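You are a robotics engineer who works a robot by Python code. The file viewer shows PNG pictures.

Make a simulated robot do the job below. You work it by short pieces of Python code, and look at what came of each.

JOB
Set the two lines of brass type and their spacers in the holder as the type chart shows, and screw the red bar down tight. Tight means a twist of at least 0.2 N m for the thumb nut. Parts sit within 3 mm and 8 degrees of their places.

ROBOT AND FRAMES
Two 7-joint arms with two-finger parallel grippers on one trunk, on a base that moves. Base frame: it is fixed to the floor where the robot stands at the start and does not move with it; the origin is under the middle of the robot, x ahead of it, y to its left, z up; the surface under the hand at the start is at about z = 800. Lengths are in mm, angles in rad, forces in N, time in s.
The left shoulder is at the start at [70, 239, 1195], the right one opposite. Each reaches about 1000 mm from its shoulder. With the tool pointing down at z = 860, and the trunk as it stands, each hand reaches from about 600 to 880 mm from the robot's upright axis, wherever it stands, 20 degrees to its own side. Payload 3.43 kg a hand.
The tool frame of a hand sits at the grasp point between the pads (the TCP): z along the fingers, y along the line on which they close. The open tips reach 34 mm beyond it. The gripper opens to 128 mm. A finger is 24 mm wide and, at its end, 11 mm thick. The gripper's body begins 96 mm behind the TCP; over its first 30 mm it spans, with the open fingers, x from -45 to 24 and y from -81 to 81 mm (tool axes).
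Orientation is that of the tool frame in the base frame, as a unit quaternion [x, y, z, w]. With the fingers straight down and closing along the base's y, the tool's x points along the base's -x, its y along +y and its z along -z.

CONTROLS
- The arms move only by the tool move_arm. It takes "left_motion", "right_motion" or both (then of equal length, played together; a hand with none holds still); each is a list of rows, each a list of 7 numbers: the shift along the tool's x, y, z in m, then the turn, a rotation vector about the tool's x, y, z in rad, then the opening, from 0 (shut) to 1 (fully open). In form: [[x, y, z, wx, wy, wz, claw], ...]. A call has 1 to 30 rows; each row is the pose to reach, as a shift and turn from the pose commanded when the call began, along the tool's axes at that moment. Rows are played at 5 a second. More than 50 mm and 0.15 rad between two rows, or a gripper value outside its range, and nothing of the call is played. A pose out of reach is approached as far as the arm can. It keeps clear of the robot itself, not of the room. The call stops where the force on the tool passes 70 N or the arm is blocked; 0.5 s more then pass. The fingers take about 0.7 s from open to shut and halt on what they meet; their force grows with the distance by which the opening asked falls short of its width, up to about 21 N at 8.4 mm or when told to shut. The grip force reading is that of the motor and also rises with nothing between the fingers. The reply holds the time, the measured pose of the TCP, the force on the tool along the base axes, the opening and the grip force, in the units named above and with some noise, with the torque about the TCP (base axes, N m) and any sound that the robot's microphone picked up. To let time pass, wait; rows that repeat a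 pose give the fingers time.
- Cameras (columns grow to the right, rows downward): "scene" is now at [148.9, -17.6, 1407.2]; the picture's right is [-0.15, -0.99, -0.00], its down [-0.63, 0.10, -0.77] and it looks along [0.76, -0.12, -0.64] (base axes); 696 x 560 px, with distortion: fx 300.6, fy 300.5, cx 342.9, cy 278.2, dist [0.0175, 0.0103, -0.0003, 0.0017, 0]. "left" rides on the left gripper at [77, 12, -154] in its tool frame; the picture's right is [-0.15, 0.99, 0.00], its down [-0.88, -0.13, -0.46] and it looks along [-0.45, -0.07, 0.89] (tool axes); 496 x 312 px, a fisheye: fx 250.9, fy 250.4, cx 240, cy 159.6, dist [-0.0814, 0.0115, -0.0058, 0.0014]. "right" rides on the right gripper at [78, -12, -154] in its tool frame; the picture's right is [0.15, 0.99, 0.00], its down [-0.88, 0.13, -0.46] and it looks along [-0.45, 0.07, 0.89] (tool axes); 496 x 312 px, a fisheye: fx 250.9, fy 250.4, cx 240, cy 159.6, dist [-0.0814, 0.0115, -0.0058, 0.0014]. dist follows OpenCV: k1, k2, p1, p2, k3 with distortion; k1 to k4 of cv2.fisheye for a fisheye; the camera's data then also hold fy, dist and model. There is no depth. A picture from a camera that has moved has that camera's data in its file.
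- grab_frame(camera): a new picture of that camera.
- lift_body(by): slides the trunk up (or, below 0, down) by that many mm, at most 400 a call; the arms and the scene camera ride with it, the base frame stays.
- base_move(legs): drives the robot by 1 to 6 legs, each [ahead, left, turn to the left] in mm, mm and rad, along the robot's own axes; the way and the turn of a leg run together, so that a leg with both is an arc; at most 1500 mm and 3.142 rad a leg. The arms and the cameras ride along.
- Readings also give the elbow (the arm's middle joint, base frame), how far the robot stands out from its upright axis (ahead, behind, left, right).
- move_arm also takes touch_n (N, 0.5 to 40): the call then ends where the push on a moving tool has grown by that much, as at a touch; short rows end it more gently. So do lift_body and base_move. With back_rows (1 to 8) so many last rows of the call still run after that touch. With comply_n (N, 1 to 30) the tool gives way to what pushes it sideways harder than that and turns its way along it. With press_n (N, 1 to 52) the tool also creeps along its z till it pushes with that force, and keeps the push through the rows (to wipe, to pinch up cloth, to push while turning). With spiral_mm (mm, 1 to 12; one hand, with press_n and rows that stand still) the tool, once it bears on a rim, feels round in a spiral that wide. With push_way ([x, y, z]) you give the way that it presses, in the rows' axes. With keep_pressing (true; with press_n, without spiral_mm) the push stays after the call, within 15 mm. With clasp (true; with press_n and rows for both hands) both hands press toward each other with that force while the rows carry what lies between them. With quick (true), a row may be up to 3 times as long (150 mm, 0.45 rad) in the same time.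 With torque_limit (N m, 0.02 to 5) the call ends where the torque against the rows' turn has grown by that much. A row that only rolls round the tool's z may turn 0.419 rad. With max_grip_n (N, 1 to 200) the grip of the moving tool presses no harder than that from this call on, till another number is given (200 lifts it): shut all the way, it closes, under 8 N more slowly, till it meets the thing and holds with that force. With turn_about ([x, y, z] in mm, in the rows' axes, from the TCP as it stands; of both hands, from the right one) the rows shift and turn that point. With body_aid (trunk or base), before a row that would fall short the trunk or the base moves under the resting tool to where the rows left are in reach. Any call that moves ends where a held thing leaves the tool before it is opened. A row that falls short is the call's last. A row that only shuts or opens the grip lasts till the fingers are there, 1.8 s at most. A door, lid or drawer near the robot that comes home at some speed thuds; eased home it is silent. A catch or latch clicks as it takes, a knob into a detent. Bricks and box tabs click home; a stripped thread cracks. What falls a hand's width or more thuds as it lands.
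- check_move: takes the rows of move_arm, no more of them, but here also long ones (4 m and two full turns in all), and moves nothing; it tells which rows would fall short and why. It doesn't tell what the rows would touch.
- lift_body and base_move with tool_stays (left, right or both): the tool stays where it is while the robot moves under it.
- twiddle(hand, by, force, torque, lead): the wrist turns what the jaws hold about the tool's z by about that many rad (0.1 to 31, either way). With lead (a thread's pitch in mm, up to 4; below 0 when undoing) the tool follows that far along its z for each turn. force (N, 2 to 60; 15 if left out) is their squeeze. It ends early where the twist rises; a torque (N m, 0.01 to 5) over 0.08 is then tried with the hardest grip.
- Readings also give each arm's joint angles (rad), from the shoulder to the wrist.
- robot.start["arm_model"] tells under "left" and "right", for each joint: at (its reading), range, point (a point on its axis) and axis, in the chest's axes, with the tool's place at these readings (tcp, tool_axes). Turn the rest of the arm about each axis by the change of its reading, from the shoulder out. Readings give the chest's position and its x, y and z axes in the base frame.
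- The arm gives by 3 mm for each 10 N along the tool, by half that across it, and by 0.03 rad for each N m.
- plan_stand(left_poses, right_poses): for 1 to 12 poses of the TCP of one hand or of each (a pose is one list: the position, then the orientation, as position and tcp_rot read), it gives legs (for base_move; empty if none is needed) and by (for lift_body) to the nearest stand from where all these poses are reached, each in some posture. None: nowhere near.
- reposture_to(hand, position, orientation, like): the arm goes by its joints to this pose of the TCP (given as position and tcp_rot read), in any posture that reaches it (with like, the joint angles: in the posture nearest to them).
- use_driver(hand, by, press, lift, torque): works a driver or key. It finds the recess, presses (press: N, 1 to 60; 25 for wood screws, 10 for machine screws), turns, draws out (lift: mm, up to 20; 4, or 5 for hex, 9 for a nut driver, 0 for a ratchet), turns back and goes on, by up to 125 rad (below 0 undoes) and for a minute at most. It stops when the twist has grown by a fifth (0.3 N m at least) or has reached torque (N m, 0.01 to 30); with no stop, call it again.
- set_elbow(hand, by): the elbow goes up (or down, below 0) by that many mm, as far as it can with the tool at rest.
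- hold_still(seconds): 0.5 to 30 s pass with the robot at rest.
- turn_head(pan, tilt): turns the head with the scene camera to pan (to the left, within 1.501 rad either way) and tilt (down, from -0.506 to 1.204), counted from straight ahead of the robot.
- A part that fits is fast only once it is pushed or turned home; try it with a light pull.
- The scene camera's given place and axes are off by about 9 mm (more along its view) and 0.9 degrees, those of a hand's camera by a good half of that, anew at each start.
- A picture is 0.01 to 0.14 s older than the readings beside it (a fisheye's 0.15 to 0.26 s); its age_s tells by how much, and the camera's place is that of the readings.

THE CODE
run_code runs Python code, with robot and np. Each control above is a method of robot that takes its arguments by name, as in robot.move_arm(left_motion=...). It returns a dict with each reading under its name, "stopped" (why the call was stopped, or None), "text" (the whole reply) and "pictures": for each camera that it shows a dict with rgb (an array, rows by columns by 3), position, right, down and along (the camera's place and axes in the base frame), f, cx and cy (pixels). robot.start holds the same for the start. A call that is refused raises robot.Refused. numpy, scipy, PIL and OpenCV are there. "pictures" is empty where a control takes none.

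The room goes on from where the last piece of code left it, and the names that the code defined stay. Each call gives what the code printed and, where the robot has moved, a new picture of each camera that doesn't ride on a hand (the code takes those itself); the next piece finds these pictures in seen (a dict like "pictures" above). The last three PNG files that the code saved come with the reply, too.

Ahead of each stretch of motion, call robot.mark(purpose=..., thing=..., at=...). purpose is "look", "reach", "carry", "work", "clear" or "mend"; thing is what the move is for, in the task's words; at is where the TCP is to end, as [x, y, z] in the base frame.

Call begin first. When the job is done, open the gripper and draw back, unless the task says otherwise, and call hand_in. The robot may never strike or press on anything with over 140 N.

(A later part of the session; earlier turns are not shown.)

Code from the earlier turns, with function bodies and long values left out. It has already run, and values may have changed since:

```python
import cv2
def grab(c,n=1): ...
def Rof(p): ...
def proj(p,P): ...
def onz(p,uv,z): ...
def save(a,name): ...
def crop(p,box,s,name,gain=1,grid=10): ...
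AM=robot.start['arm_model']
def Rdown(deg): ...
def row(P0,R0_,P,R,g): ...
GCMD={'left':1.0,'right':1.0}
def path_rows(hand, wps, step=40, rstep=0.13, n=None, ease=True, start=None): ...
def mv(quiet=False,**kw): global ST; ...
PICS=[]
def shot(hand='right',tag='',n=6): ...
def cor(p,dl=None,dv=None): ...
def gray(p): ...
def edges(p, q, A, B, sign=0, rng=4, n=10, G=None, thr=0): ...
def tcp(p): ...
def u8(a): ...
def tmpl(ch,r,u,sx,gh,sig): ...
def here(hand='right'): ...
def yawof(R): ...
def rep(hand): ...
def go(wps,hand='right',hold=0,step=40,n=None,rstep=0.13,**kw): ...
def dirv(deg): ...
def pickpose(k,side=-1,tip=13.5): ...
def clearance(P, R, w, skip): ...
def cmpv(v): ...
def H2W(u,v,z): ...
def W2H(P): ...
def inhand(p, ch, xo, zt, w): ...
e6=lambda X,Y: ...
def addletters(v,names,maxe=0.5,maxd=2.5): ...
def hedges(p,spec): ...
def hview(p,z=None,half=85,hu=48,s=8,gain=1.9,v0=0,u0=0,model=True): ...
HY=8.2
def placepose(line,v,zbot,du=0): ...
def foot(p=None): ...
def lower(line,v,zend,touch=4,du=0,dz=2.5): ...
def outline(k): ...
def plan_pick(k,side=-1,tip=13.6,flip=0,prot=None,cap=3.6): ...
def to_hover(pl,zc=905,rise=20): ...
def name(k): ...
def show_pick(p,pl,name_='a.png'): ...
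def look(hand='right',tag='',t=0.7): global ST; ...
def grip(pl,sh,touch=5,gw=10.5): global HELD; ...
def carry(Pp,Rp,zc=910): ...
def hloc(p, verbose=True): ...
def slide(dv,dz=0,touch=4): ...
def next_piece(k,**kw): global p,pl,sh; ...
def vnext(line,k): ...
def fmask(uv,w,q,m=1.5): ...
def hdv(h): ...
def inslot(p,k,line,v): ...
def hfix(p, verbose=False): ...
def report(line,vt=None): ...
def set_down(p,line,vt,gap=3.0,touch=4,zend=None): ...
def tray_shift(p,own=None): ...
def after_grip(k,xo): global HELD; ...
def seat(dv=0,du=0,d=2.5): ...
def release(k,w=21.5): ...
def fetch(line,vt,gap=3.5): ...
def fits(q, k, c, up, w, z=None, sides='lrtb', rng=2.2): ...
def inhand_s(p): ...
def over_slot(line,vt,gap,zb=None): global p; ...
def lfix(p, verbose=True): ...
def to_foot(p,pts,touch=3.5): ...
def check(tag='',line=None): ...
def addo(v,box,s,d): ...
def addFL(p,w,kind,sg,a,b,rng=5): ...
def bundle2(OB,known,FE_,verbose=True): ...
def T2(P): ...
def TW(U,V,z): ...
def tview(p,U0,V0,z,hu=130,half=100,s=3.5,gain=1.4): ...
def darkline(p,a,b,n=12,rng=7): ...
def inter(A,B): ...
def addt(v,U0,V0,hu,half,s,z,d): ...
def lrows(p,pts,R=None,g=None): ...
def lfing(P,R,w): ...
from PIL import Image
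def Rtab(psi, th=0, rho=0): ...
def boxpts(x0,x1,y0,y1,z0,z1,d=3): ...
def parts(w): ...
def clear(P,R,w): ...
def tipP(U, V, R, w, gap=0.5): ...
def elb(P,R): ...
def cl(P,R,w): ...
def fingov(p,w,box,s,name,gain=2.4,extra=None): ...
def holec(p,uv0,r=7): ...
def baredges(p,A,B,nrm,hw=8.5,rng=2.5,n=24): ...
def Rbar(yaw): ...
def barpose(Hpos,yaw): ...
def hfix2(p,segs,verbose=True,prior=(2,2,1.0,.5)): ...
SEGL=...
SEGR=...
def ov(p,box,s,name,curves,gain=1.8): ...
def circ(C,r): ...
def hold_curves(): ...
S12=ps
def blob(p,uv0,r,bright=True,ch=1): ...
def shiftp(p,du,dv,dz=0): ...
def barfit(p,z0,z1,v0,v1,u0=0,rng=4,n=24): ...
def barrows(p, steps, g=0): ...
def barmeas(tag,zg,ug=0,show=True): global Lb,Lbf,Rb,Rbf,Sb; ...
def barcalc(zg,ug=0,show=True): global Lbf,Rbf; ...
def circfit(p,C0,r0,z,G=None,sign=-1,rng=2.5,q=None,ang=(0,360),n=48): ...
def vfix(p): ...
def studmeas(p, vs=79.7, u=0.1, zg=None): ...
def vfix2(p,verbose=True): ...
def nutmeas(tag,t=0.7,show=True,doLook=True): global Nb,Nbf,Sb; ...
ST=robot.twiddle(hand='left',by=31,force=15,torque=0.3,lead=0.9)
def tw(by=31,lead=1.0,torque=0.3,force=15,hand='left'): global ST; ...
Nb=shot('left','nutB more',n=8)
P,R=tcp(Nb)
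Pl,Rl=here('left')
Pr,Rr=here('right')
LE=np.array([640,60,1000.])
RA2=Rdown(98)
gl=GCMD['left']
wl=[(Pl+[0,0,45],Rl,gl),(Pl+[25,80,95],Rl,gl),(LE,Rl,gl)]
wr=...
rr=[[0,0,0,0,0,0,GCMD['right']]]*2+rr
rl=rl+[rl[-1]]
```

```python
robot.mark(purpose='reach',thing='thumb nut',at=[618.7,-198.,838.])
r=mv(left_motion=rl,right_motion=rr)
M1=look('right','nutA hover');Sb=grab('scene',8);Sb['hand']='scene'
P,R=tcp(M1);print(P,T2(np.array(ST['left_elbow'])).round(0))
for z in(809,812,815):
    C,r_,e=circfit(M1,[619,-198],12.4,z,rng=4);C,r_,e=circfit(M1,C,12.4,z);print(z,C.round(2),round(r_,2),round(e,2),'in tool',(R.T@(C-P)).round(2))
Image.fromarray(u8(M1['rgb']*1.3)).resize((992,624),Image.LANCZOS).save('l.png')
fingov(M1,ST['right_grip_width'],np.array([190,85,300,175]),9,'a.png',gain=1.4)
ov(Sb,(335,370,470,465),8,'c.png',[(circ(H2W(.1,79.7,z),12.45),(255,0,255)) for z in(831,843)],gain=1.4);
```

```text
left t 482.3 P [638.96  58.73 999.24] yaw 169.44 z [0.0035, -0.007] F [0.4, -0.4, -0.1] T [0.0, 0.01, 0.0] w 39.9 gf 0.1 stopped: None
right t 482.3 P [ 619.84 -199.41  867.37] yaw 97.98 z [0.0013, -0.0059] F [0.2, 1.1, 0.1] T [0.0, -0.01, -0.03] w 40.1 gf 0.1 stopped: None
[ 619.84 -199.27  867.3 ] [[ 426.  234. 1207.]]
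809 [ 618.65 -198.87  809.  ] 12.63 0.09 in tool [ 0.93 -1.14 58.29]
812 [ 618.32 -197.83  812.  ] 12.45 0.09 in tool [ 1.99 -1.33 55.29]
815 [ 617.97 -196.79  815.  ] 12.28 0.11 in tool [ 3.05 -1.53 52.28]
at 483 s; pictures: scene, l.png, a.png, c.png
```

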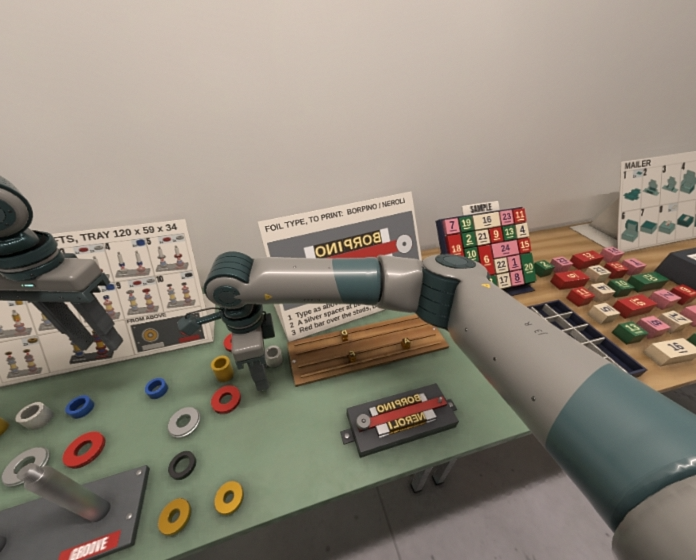

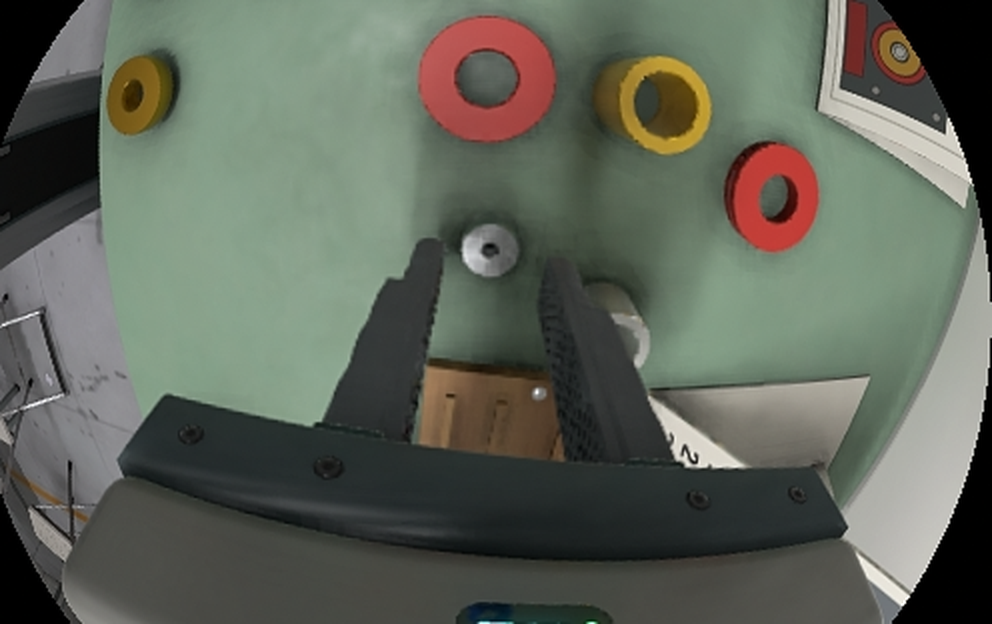

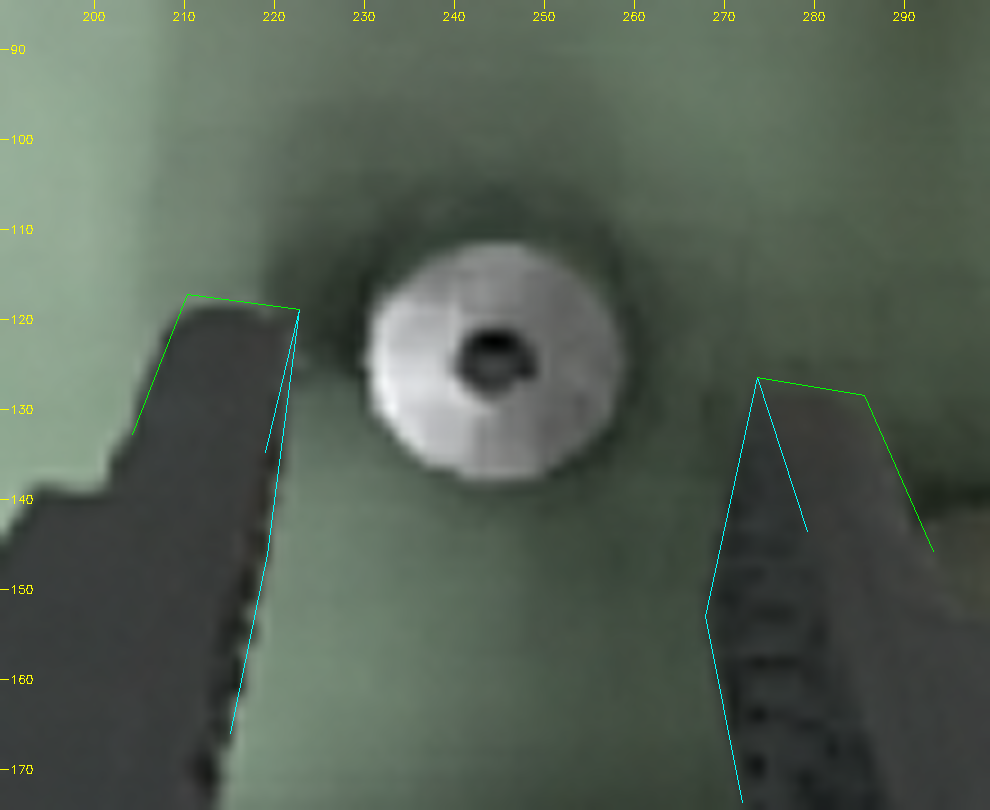

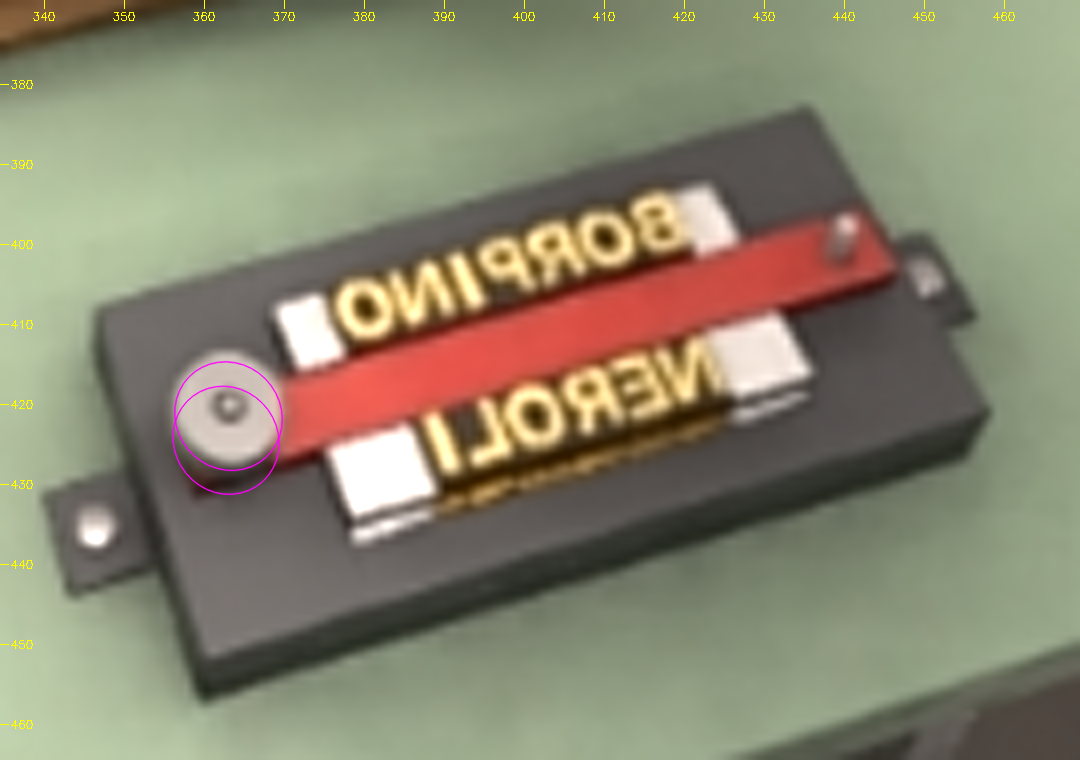

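```python
P,R=tcp(M1);T=np.array([618.3,-197.9,839.5])
pts=[np.r_[P[:2]*.3+T[:2]*.7,860],np.r_[T[:2],852],np.r_[T[:2],845.5],np.r_[T[:2],841.5],T]
rows=[row(P,R,p,RA2,g/128) for p,g in zip(pts,(36,33,33,33,33))]
r=mv(right_motion=rows,touch_n=3)
M2=look('right','nutA down',t=0.6)
P,R=tcp(M2);print(P,ST['right_mean force'])
for z in(810,812,814):
    C,r_,e=circfit(M2,T,12.4,z);print(z,C.round(2),round(r_,2),round(e,2),'in tool',(R.T@(C-P)).round(2))
fingov(M2,ST['right_grip_width'],np.array([190,95,300,175]),9,'a.png',gain=1.5)
```

```text
right t 484.7 P [ 618.21 -198.32  838.13] yaw 97.95 z [0.0013, 0.0013] F [0.4, -0.3, -0.1] T [0.0, 0.01, -0.01] w 32.8 gf 0.0 stopped: None
[ 618.25 -198.32  838.04] [-0.17, 0.03, 0.3]
810 [ 618.   -199.23  810.  ] 12.62 0.1 in tool [-0.9  -0.43 28.03]
812 [ 617.74 -198.42  812.  ] 12.49 0.13 in tool [-0.06 -0.57 26.04]
814 [ 617.46 -197.61  814.  ] 12.35 0.09 in tool [ 0.78 -0.74 24.04]
at 485 s; pictures: scene, a.png
```

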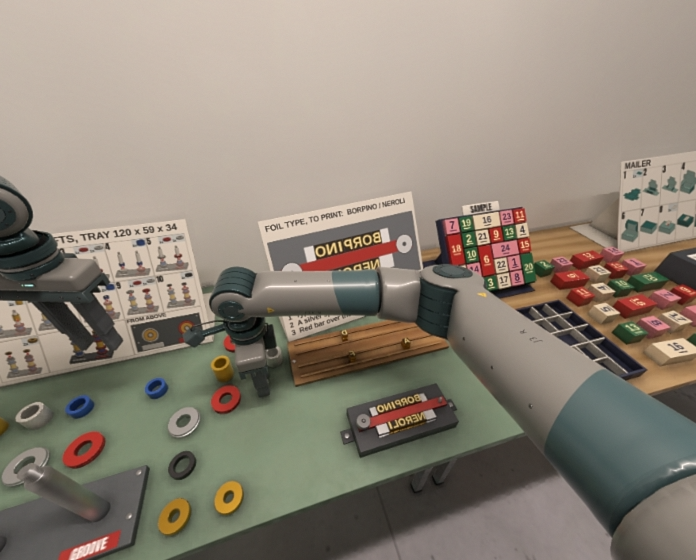

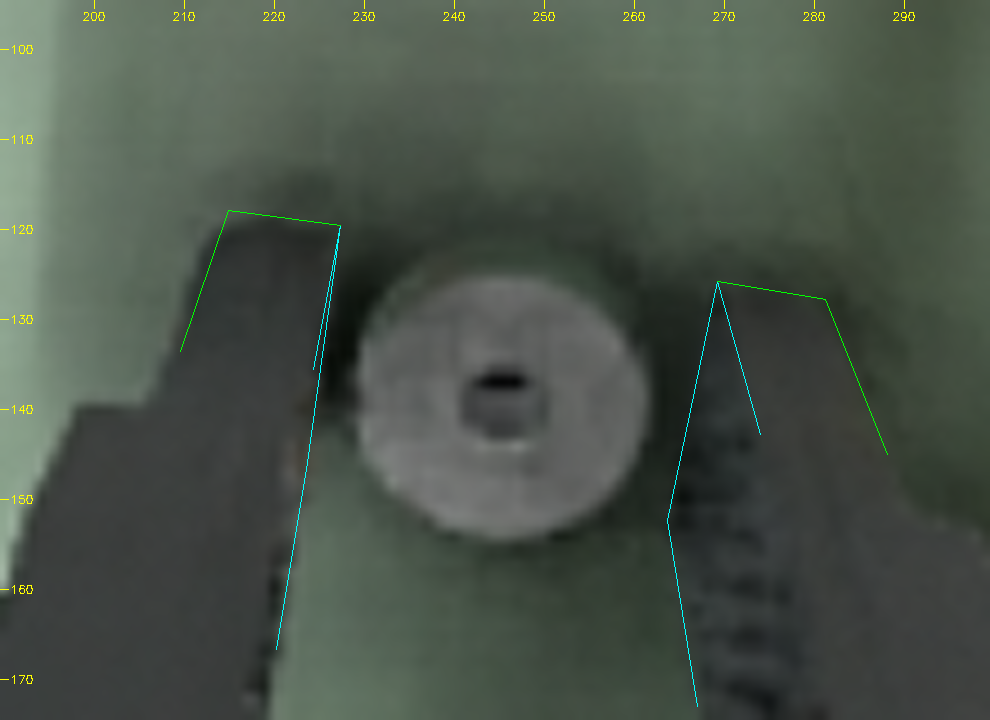

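```python
r=mv(right_motion=[[0,-.0004,-.0015,0,0,0,33/128],[0,-.0004,-.0015,0,0,0,0]],max_grip_n=200)
assert 23.5<r['right_grip_width']<25.5
P,R=here('right')
Tg=H2W(-.6,-80.2,0)
robot.mark(purpose='carry',thing='thumb nut',at=[float(Tg[0]),float(Tg[1]),880.])
r=go([(P+[0,-3,28],RA2,0),(np.array([592,-290,905.]),RA2,0),(np.array([528,-510,912.]),RA2,0),(Tg+[0,0,900],RA2,0),(Tg+[0,0,892],RA2,0)],hand='right',step=40)
M3=look('right','nutA over stud')
pref=vfix2(hfix2([p for p in PICS if p['tag']=='nutB over stud'][0],SEGL[:2]))
def hv(p): return cv2.cvtColor(hview(p,z=836.4,half=40,hu=30,s=10,gain=1.2,v0=-18,model=False),cv2.COLOR_RGB2GRAY).astype(np.float32)
REFB=hv(pref)
def vfix3(p,verbose=True):
    B=hv(p);o=[]
    for sl_ in(np.s_[55:200,150:690],np.s_[410:545,150:590]):
        m=cv2.matchTemplate(B[sl_[0].start-40:sl_[0].stop+40,sl_[1].start-55:sl_[1].stop+55],REFB[sl_],cv2.TM_CCOEFF_NORMED);y,x=np.unravel_index(m.argmax(),m.shape);o.append((-(y-40)/10,-(x-55)/10,float(m.max())))
    o=np.array(o)
    if verbose: print('letters',o.round(2).tolist())
    return shiftp(p,0,-o[:,1].mean())
SEGR2=[('N',(-41.7,-96),(-41.7,70),50),('F',(41.7,-96),(41.7,70),50)]
M3f=vfix3(hfix2(M3,SEGR2));P,R=tcp(M3f)
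for tz in(26,27.5,29):
    X=P+R@[0,0,tz];C,r_,e=circfit(M3f,X,12.45,X[2]);print(W2H(C).round(2),round(C[2],2),round(r_,2),round(e,2),'in tool',(R.T@(C-P)).round(2))
save(np.vstack([REFB,hv(M3f)]),'b.png')
ov(M3f,(170,60,320,180),7,'a.png',hold_curves(),gain=1.5);
```

```text
right t 486.4 P [ 618.85 -198.01  838.9 ] yaw 97.85 z [0.0005, 0.0068] F [0.1, 0.5, -0.7] T [0.02, 0.0, 0.02] w 24.7 gf 20.9 stopped: None
right t 490.0 P [ 514.73 -551.48  893.4 ] yaw 97.93 z [-0.001, -0.0029] F [-0.2, 0.7, -0.3] T [0.0, 0.0, -0.03] w 24.7 gf 20.8 stopped: None
fix [-1.52  0.   -2.05  0.29] {'N': (-0.0, 0.19, 36), 'F': (-0.0, 0.09, 39)}
letters [[0.0, 2.2, 0.94], [0.0, 2.2, 0.96]]
fix [ 0.08  0.   -0.41 -0.06] {'N': (-0.0, 0.22, 37), 'F': (0.0, 0.12, 40)}
letters [[0.0, 1.0, 0.74], [0.1, 0.8, 0.81]]
[ -0.86 -77.57] 866.94 12.22 0.29 in tool [ 1.92 -0.17 26.  ]
[ -0.73 -78.17] 865.44 12.33 0.3 in tool [ 1.33 -0.04 27.5 ]
[ -0.63 -78.82] 863.94 12.42 0.28 in tool [ 0.68  0.06 29.  ]
at 491 s; pictures: scene, b.png, a.png
```

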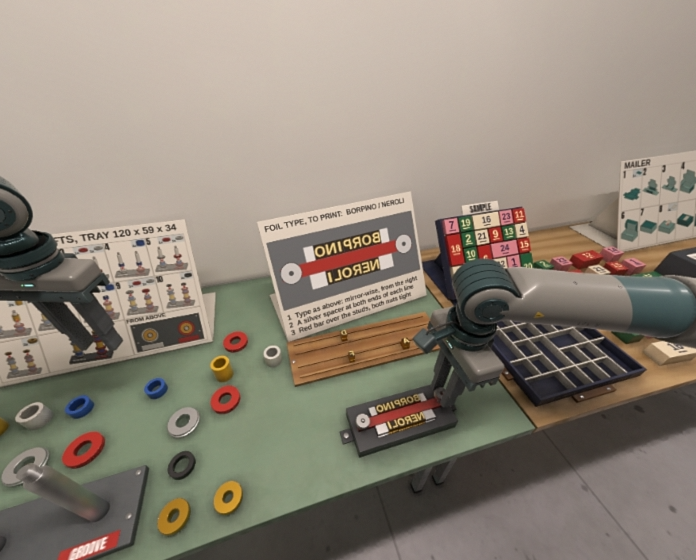

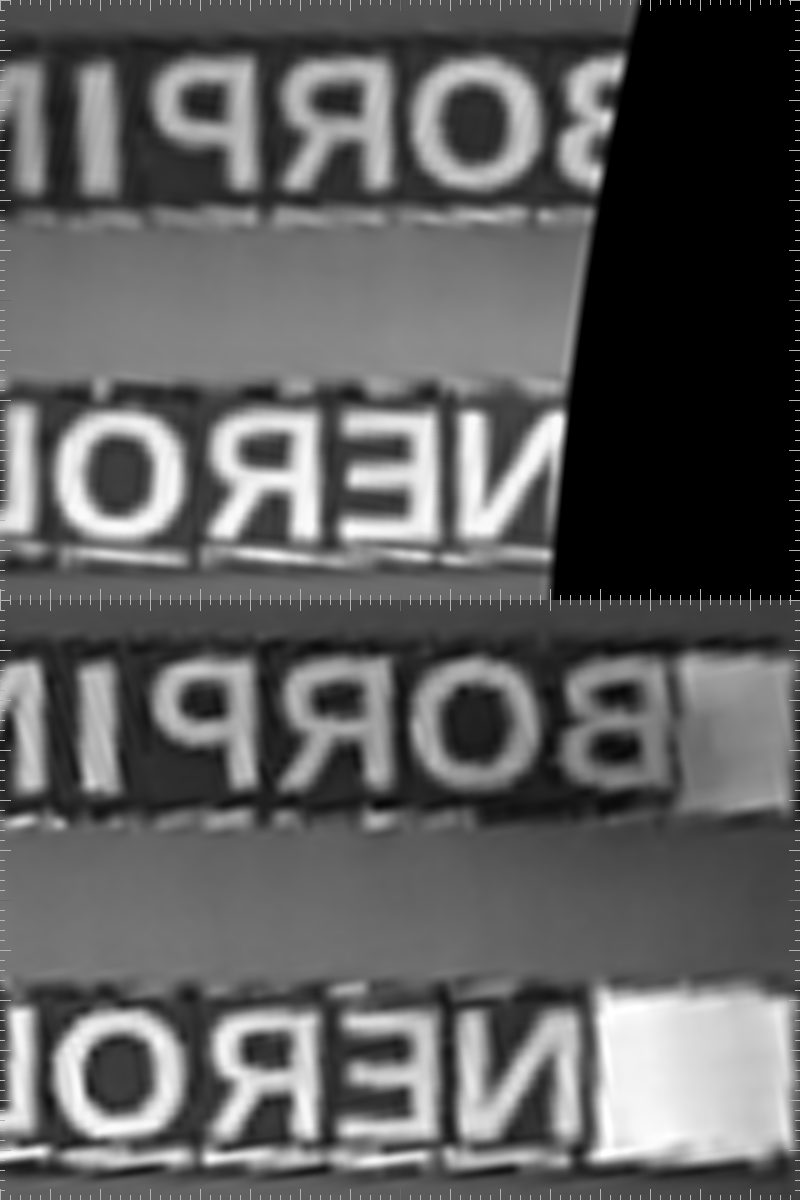

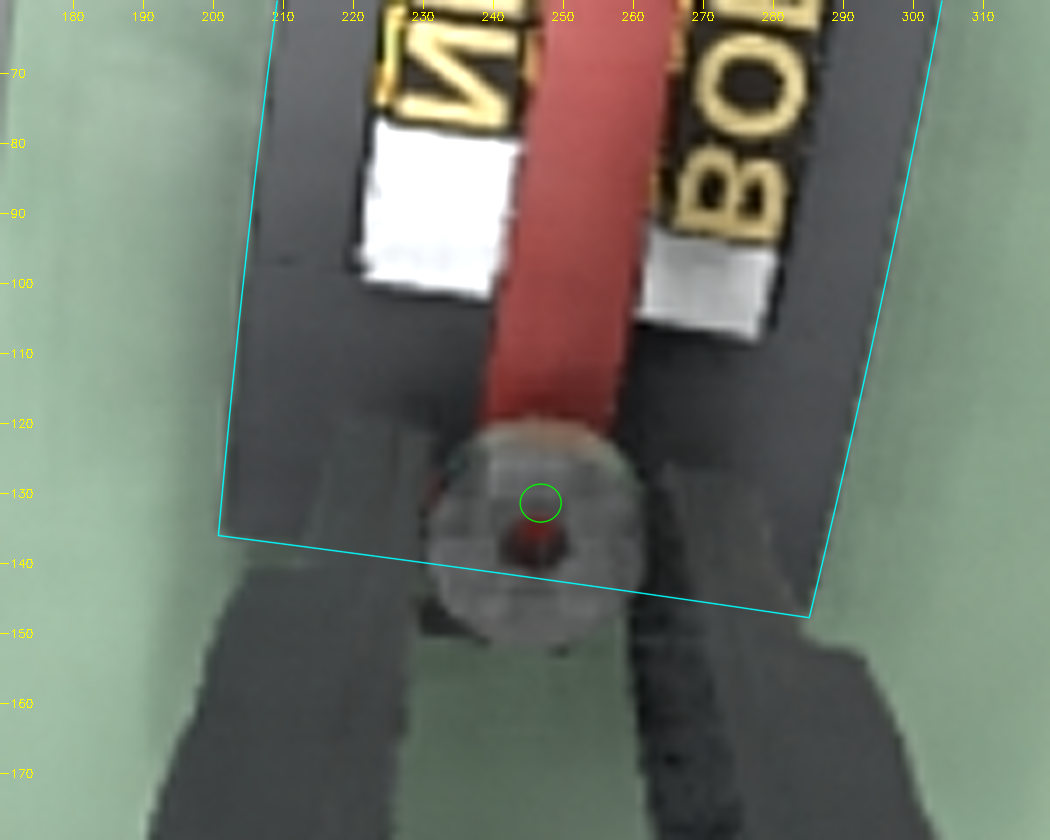

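```python
R14=[p for p in PICS if p['tag']=='R14'][0];R14f=hfix2(R14,SEGR[:2])
def spend(p):
    q=cor(p);o=[]
    for u in(-17.2,17.2):
        e=edges(p,q,H2W(u-5,-58,832.3),H2W(u+5,-58,832.3),rng=3.5,n=9,G=np.minimum(gray(p),170),thr=2);o.append(np.median([W2H(x)[1] for x in onz(q,e,832.3)]))
    return np.array(o)
a,b=spend(R14f),spend(M3f);s_=blob(R14,(260.6,24.9),3.3);X=W2H(onz(cor(R14f),[s_[0]],847.3)[0]);print(a,b,X,'stud now',X[1]+(b-a).mean())
P,R=tcp(M3f);q=cor(M3f)
for tz in(27.5,29):
    X=P+R@[0,0,tz]
    C,r_,e=circfit(M3f,X,12.45,X[2],G=M3['rgb'][...,2],rng=2,ang=(170,400));print(tz,W2H(C).round(2),round(r_,2),round(e,2),(R.T@(C-P)).round(2))
    C,r_,e=circfit(M3f,X+R@[1,0,0],3.6,X[2],G=M3['rgb'][...,2],rng=1.5,sign=1);print('  hole',W2H(C).round(2),round(r_,2),round(e,2),(R.T@(C-P)).round(2))
a=np.hstack([crop(p,(220,110,275,162),10,None,gain=2) for p in(M2,M3)]);save(a,'a.png')
```

```text
fix [ 0.89  0.   -0.85 -0.07] {'N': (-0.01, 0.18, 15), 'F': (0.0, 0.11, 22)}
[-59.5  -59.51] [-58.46 -58.47] [ -0.15 -80.4 ] stud now -79.35630864779245
27.5 [ -0.78 -78.22] 12.24 0.15 [ 1.28 -0.09 27.5 ]
  hole [ -0.88 -77.74] 3.46 0.16 [ 1.76 -0.19 27.5 ]
29 [ -0.69 -78.86] 12.34 0.17 [ 0.64  0.   29.  ]
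  hole [ -0.77 -78.35] 3.49 0.15 [ 1.14 -0.07 29.  ]
at 491 s; pictures: a.png
```

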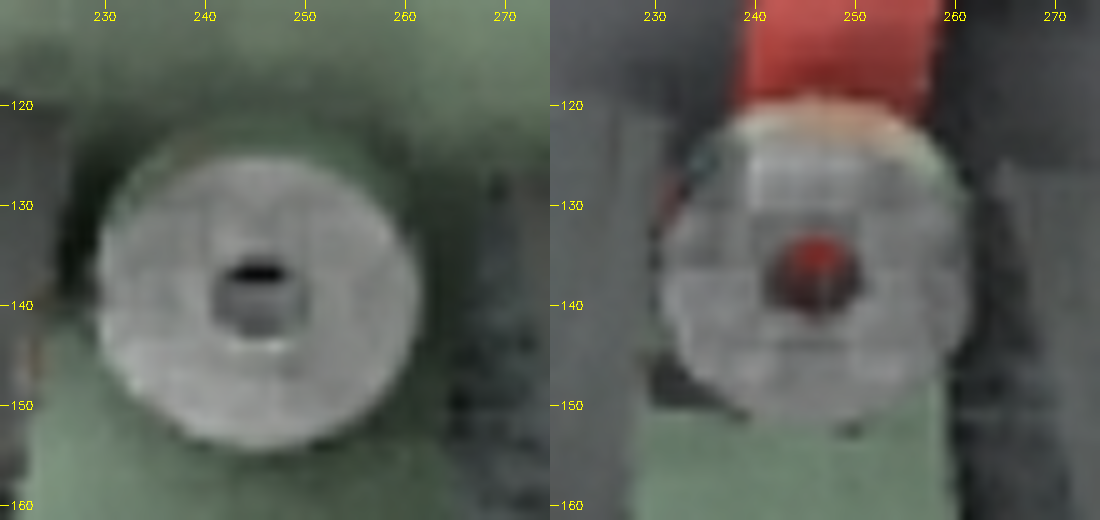

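```python
P,R=tcp(M3);d=-1.2*dirv(HY+90)+0.65*dirv(HY)
rows=[row(P,R,P+d+[0,0,-dz],R,0) for dz in(1.5,3.5,5.5,7.5,9.5,11.5,13,14.5,16,17.5)]
r=mv(right_motion=rows,touch_n=3.5)
def nutR(tag,doLook=True,t=0.6):
    global Mb,Mbf
    Mb=look('right',tag,t) if doLook else shot('right',tag,n=8)
    Mbf=vfix3(hfix2(Mb,SEGR2));P,R=tcp(Mbf)
    print('tool axis at tips',W2H(P+R@[0,0,30]).round(2),'tips z',(P+R@[0,0,34])[2].round(2),'tilt',(R[:2,2]*1000).round(1),'F',ST.get('right_mean force'),ST['right_torque'])
    z=studmeas(Mbf,vs=-79.7,u=-.1,zg=(P+R@[0,0,28])[2])
    ov(Mbf,(190,95,300,175),9,'a.png',hold_curves()+[(circ(H2W(-.1,-79.7,z),12.45),(255,0,255))],gain=1.8)
nutR('nutA on stud')
```

```text
right t 493.3 P [ 516.29 -552.65  876.73] yaw 97.87 z [-0.0026, -0.0039] F [0.6, -0.4, -0.7] T [-0.05, -0.02, -0.05] w 24.7 gf 20.8 stopped: stopped in row 10 (right hand): the force on the tool changed by as much as was asked; the commanded pose now lies on the row's line, as far along as the tool got
   ["stopped in row 10 (right hand): the force on the tool changed by as much as was asked; the commanded pose now lies on the row's line, as far along as the tool got"]
fix [-0.6  -0.    0.23  0.06] {'N': (0.0, 0.22, 35), 'F': (-0.01, 0.13, 36)}
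letters [[0.1, 0.6, 0.73], [0.1, 0.4, 0.81]]
tool axis at tips [  0.3  -80.85] tips z 842.97 tilt [-2.7 -3.9] F [0.33, -0.95, -1.08] [-0.04, -0.03, -0.02]
nut top z 849.65 miss 0.34 r 12.21 fit 0.26 in tool [ 1.21 -0.08 27.31]
at 494 s; pictures: scene, a.png
```

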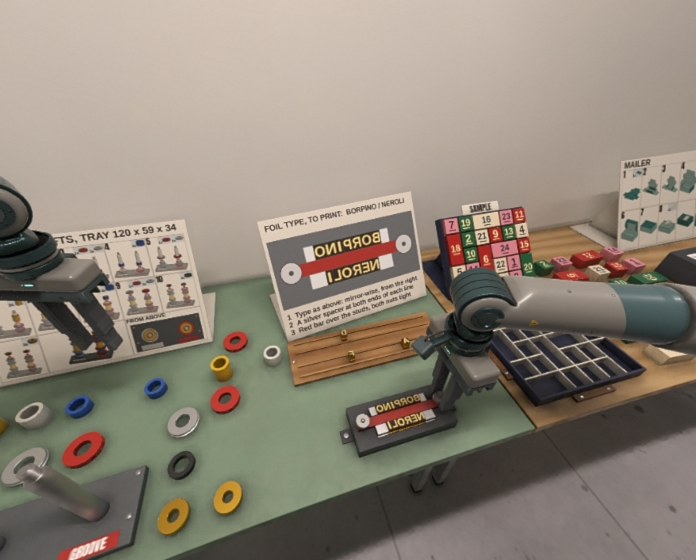

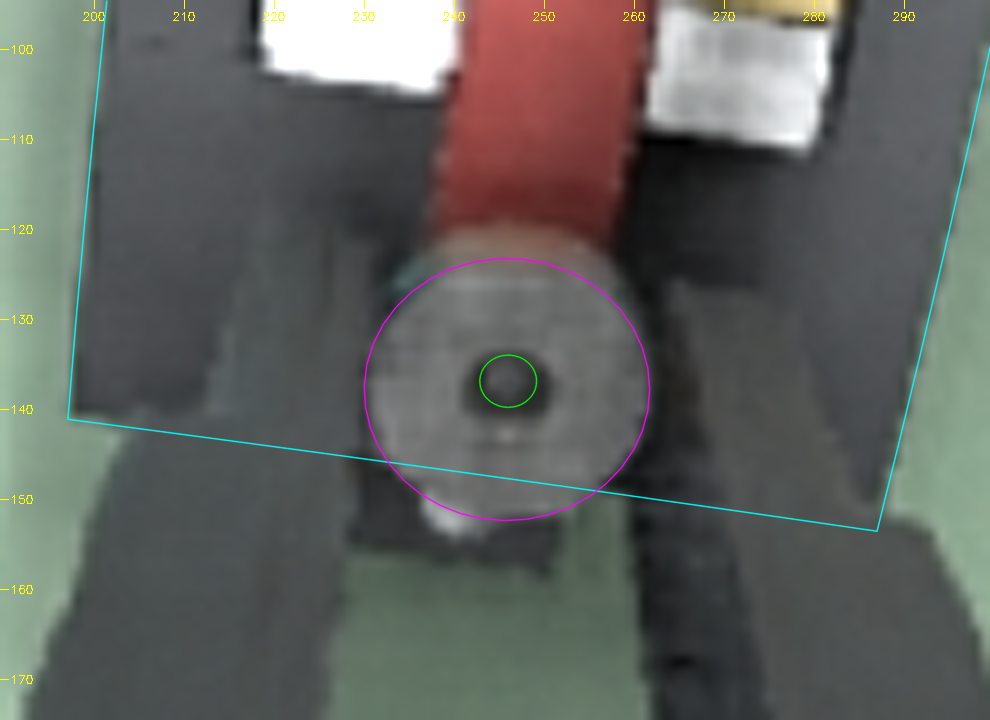

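```python
P,R=tcp(Mb);print(ST['right_joint angles'])
robot.mark(purpose='work',thing='thumb nut',at=[float(P[0]),float(P[1]),871.])
d=R.T@np.array([0.05,-.15,0])/1000
ang=[0,0,.12,.35,.65,.95,1.25,1.55,1.8,1.95,2.0]
rows=[[float(d[0]),float(d[1]),0,0,0,a,0] for a in ang]
c=robot.check_move(right_motion=rows)['text'];print(c[:200]);assert 'every row' in c
z0=ST['right_position'][2]
r=mv(right_motion=rows,press_n=3.5,turn_about=[.9,0,27.],torque_limit=0.16)
print(r['right_position'][2]-z0,r['right_joint angles'])
if r['stopped'] is None:
    tw(hand='right')
    Mb=shot('right','nutA 3 turns',n=8);P,R=tcp(Mb);print(yawof(R),P)
    for tz in(26,28,30):
        X=P+R@[0,0,tz];C,r_,e=circfit(Mb,X,12.45,X[2],rng=3.5);print(W2H(C).round(2),round(C[2],2),round(r_,2),round(e,2),'in tool',(R.T@(C-P)).round(2))
    ov(Mb,(190,95,300,175),9,'a.png',hold_curves(),gain=1.6)
```

```text
[1.239, 0.958, -1.433, 2.311, -1.805, 1.602, -0.37]
every row is in reach
right t 496.6 P [ 512.28 -551.87  876.12] yaw -16.81 z [-0.0001, 0.0007] F [-2.5, 2.9, 1.9] T [0.04, 0.07, 0.03] w 24.7 gf 20.8 stopped: None
-1.7000000000000455 [1.084, 0.937, -1.241, 2.316, -1.829, 1.705, 1.607]
stopped: None
clock: 560.8
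right_position: [513.9, -552.8, 874.0]
right_tcp_rot: [0.784, -0.62, -0.007, -0.002]
right_wrist_force: [0.2, 0.3, 0.5]
right_mean force: [0.03, 0.26, -0.16]
right_torque: [-0.01, 0.0, 0.02]
right_grip_width: 39.1
right_finger_force: 0.1
right_joint angles: [0.716, 0.791, -0.752, 2.304, -1.923, 2.016, 2.527]
right_elbow: [371.0, -827.8, 975.3]
fingers rolled: 19.897
strokes: 7
-76.57673176678917 [ 514.46 -553.46  873.99]
[ -0.51 -79.72] 848.0 12.2 0.09 in tool [-0.68 -0.62 26.01]
[ -0.76 -78.85] 846.0 12.33 0.08 in tool [-1.54 -0.47 28.02]
[ -1.   -77.99] 844.0 12.47 0.09 in tool [-2.4  -0.32 30.03]
at 561 s; pictures: scene, a.png
```

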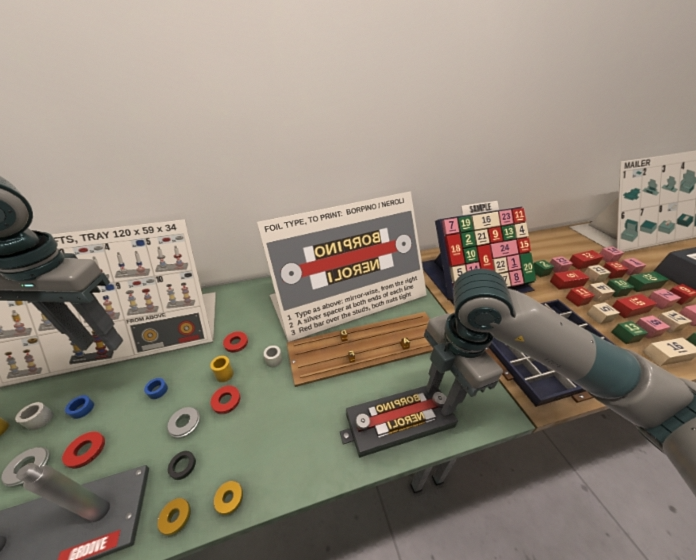

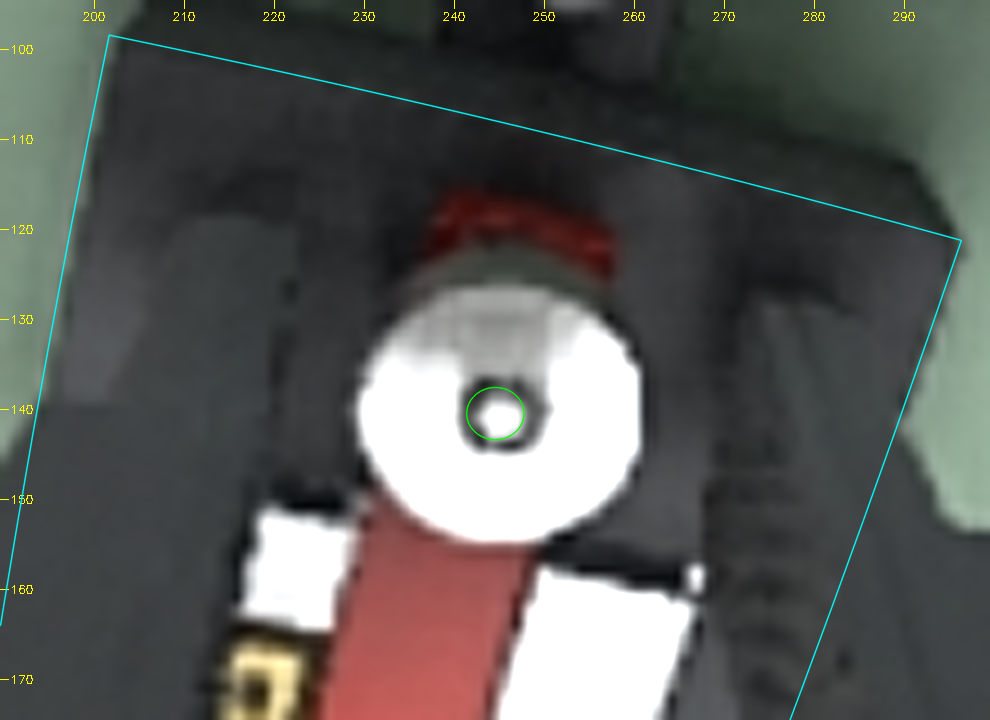

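```python
print(np.round(AM['right']['range'],3).tolist(),ST['right_joint angles'])
print(T2(np.array(ST['right_elbow'])))
ps=grab('scene',4);Image.fromarray(u8(ps['rgb'][200:560,300:696])).resize((1188,1080),Image.LANCZOS).save('s.png')
```

```text
[[-1.152, 2.967], [-0.401, 2.566], [-2.566, 2.566], [0.035, 2.513], [-2.862, 2.862], [-2.007, 2.007], [-3.002, 3.002]] [0.716, 0.791, -0.752, 2.304, -1.923, 2.016, 2.527]
[[ 249.14 -872.25  975.3 ]]
at 561 s; pictures: s.png
```

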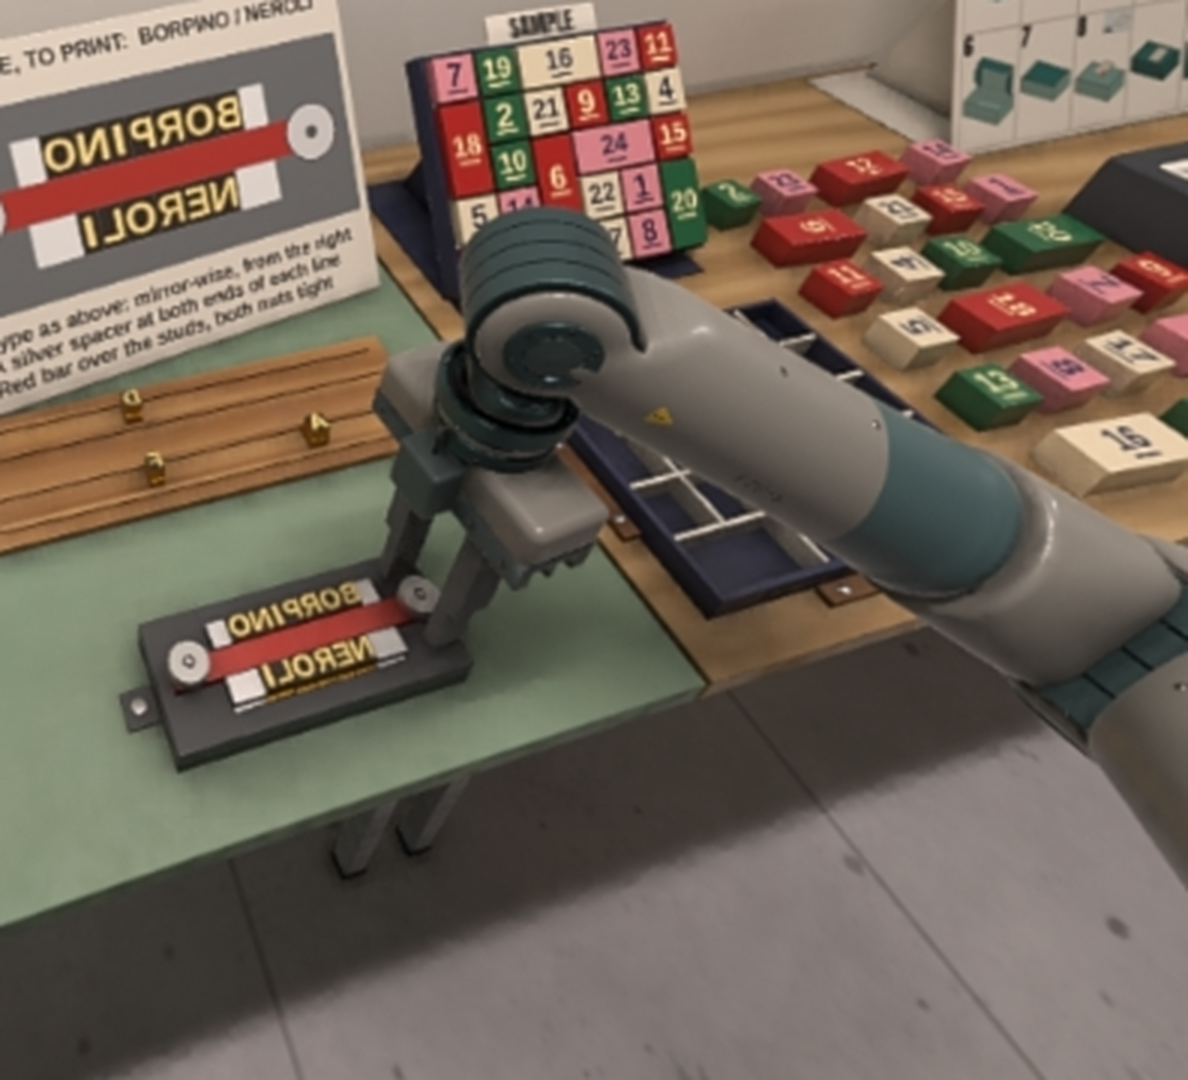

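```python
ST=robot.set_elbow(hand='right',by=140);print(ST['right_joint angles'],ST['right_elbow'],ST['right_position'],ST['right_tcp_rot'],ST['right_wrist_force'])
Mb=look('right','nutA elbow',t=0.5);P,R=tcp(Mb);print(yawof(R),P,R[:2,2]*1000)
for tz in(26,28,30):
    X=P+R@[0,0,tz];C,r_,e=circfit(Mb,X,12.45,X[2],rng=3.5);print(W2H(C).round(2),round(C[2],2),round(r_,2),round(e,2),'in tool',(R.T@(C-P)).round(2))
ov(Mb,(190,95,300,175),9,'a.png',hold_curves(),gain=1.0);
```

```text
[1.223, 0.962, -1.428, 2.3, -1.806, 1.585, 2.66] [398.6, -873.1, 1112.3] [515.9, -550.9, 873.9] [0.784, -0.621, -0.006, -0.002] [-0.3, 0.0, -0.1]
-76.47515906803002 [ 515.1  -552.63  875.19] [-7.82 10.28]
[ -0.71 -79.42] 849.19 12.23 0.14 in tool [-0.38  0.35 26.01]
[ -0.96 -78.56] 847.19 12.36 0.15 in tool [-1.24  0.5  28.02]
[ -1.21 -77.72] 845.19 12.49 0.16 in tool [-2.07  0.66 30.03]
at 563 s; pictures: scene, a.png
```

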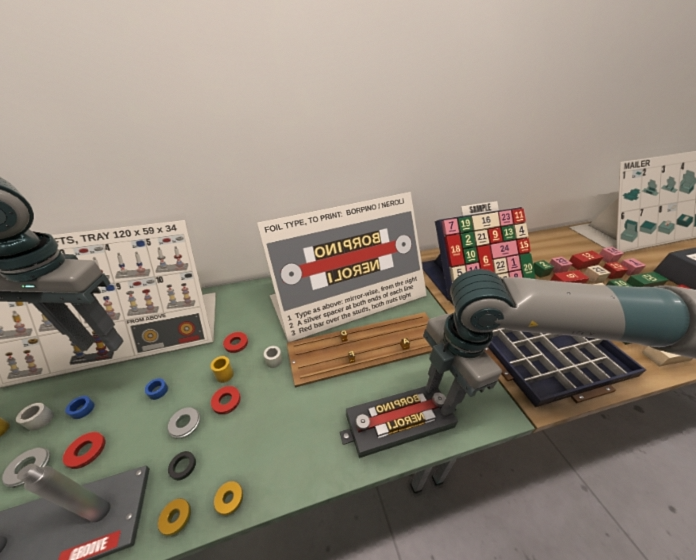

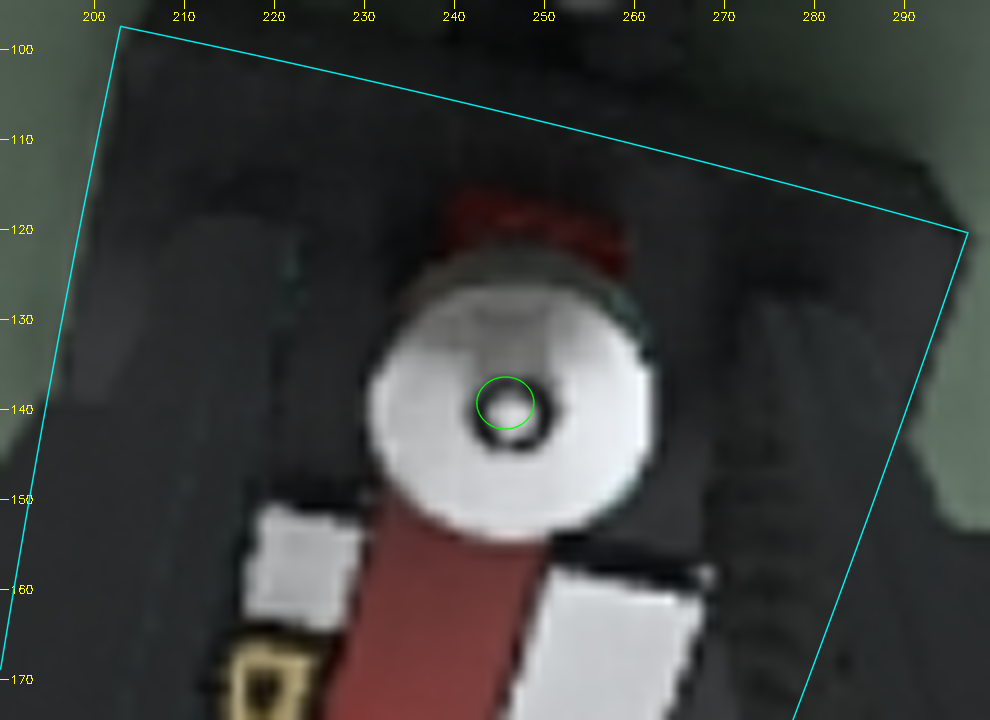

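```python
tw(hand='right')
Mb=shot('right','nutA 6 turns',n=8);P,R=tcp(Mb);print(yawof(R),P,R[:2,2]*1000)
for tz in(26,28,30):
    X=P+R@[0,0,tz];C,r_,e=circfit(Mb,X,12.45,X[2],rng=3.5);print(W2H(C).round(2),round(C[2],2),round(r_,2),round(e,2),'in tool',(R.T@(C-P)).round(2))
ov(Mb,(190,95,300,175),9,'a.png',hold_curves(),gain=1.3);
```

```text
stopped: None
clock: 630.8
right_position: [514.7, -551.9, 876.0]
right_tcp_rot: [0.789, -0.615, -0.01, -0.007]
right_wrist_force: [0.5, 0.0, 0.3]
right_mean force: [-0.51, -0.17, 0.46]
right_torque: [0.01, -0.01, 0.02]
right_grip_width: 39.4
right_finger_force: 0.1
right_joint angles: [0.703, 0.789, -0.74, 2.302, -1.927, 2.011, 2.508]
right_elbow: [366.4, -830.1, 973.2]
fingers rolled: 18.85
strokes: 7
-75.86428260342096 [ 514.28 -552.56  875.58] [-8.17 23.37]
[ -0.71 -80.63] 849.59 12.13 0.15 in tool [ 1.42 -0.24 25.96]
[ -0.94 -79.76] 847.59 12.28 0.15 in tool [ 0.58 -0.11 27.99]
[ -1.2  -78.91] 845.59 12.41 0.15 in tool [-0.25  0.06 30.01]
at 631 s; pictures: scene, a.png
```

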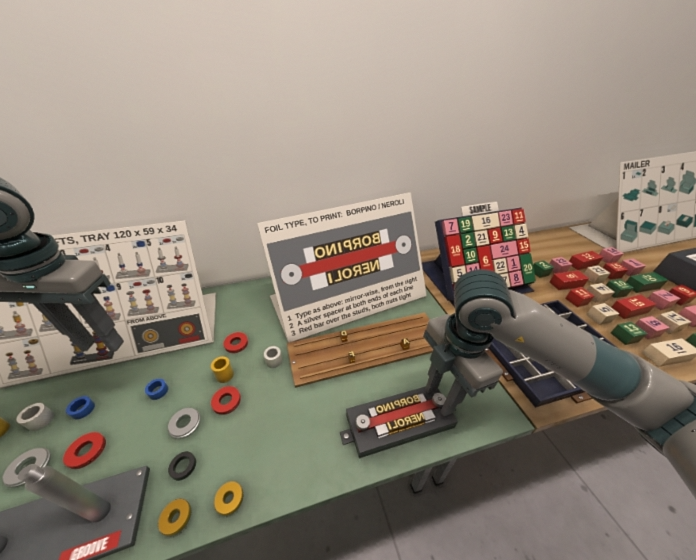

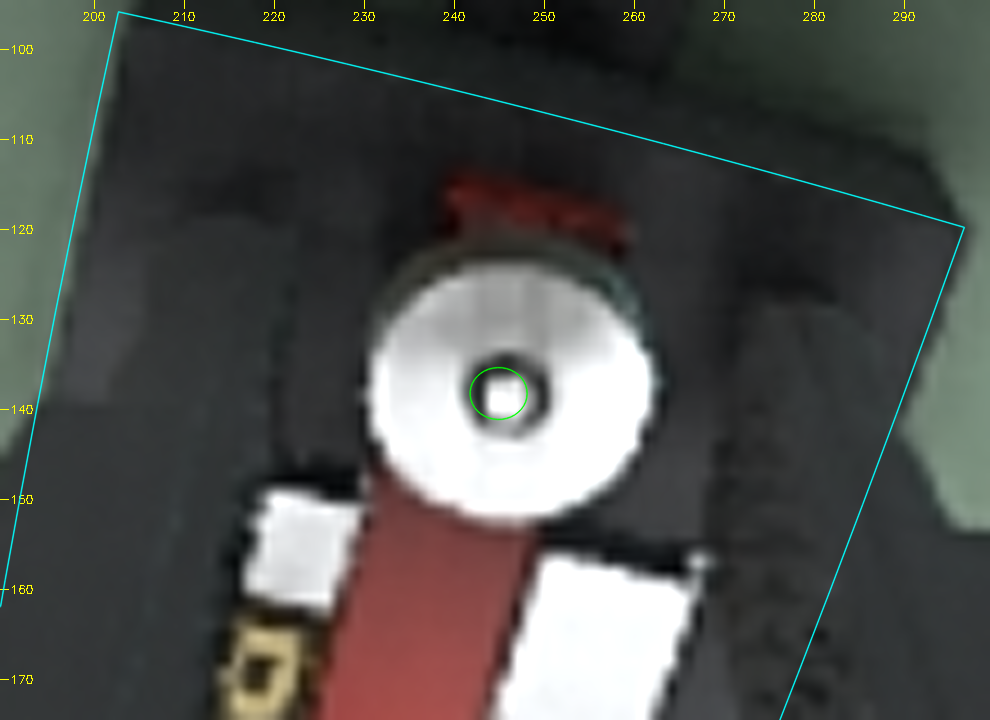

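```python
def spend2(p,sg=-1):
    q=cor(p);o=[]
    for u in(-17.2,17.2):
        e=edges(p,q,H2W(u-4,sg*58.5,832.3),H2W(u+4,sg*58.5,832.3),rng=2.5,n=9,G=np.minimum(gray(p),150),thr=2);o.append(np.median([W2H(x)[1] for x in onz(q,e,832.3)]))
    return np.array(o)
ims=[]
for tag in('nutA on stud','nutA 3 turns','nutA elbow','nutA 6 turns'):
    p=[p for p in PICS if p['tag']==tag][0];s=spend2(p);pf=shiftp(p,0,-58.5-s.mean())
    C,r_,e=circfit(pf,H2W(0,-79.5,0),12.4,847,rng=3.5);C,r_,e=circfit(pf,C,12.4,847)
    q=cor(pf);uv=proj(q,C);cam=W2H(q['position']);v=W2H(C)[1]
    z=847+(q['position'][2]-847)*(-79.45-v)/(cam[1]-v)
    print(tag,s.round(2),'nut centre at 847',W2H(C).round(2),'r',round(r_,2),'-> top z',round(z,2),'TCP z',tcp(p)[0][2].round(1))
    ims.append(hview(pf,z=832.3,half=30,hu=28,s=9,gain=1.2,v0=-75,model=False))
save(np.vstack([np.hstack(ims[:2]),np.hstack(ims[2:])]),'a.png')
ps=grab('scene',12);ps['hand']='scene';crop(ps,(345,380,460,445),10,'b.png',gain=1.3);
```

```text
nutA on stud [-57.9  -57.98] nut centre at 847 [  1.03 -80.76] r 12.39 -> top z 850.16 TCP z 876.7
nutA 3 turns [-58.3  -58.11] nut centre at 847 [ -0.63 -79.58] r 12.26 -> top z 846.69 TCP z 874.0
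nutA elbow [-57.6  -57.18] nut centre at 847 [ -0.99 -79.61] r 12.37 -> top z 846.64 TCP z 875.2
nutA 6 turns [-58.1  -58.06] nut centre at 847 [ -1.03 -79.94] r 12.33 -> top z 845.87 TCP z 875.6
at 631 s; pictures: a.png, b.png
```

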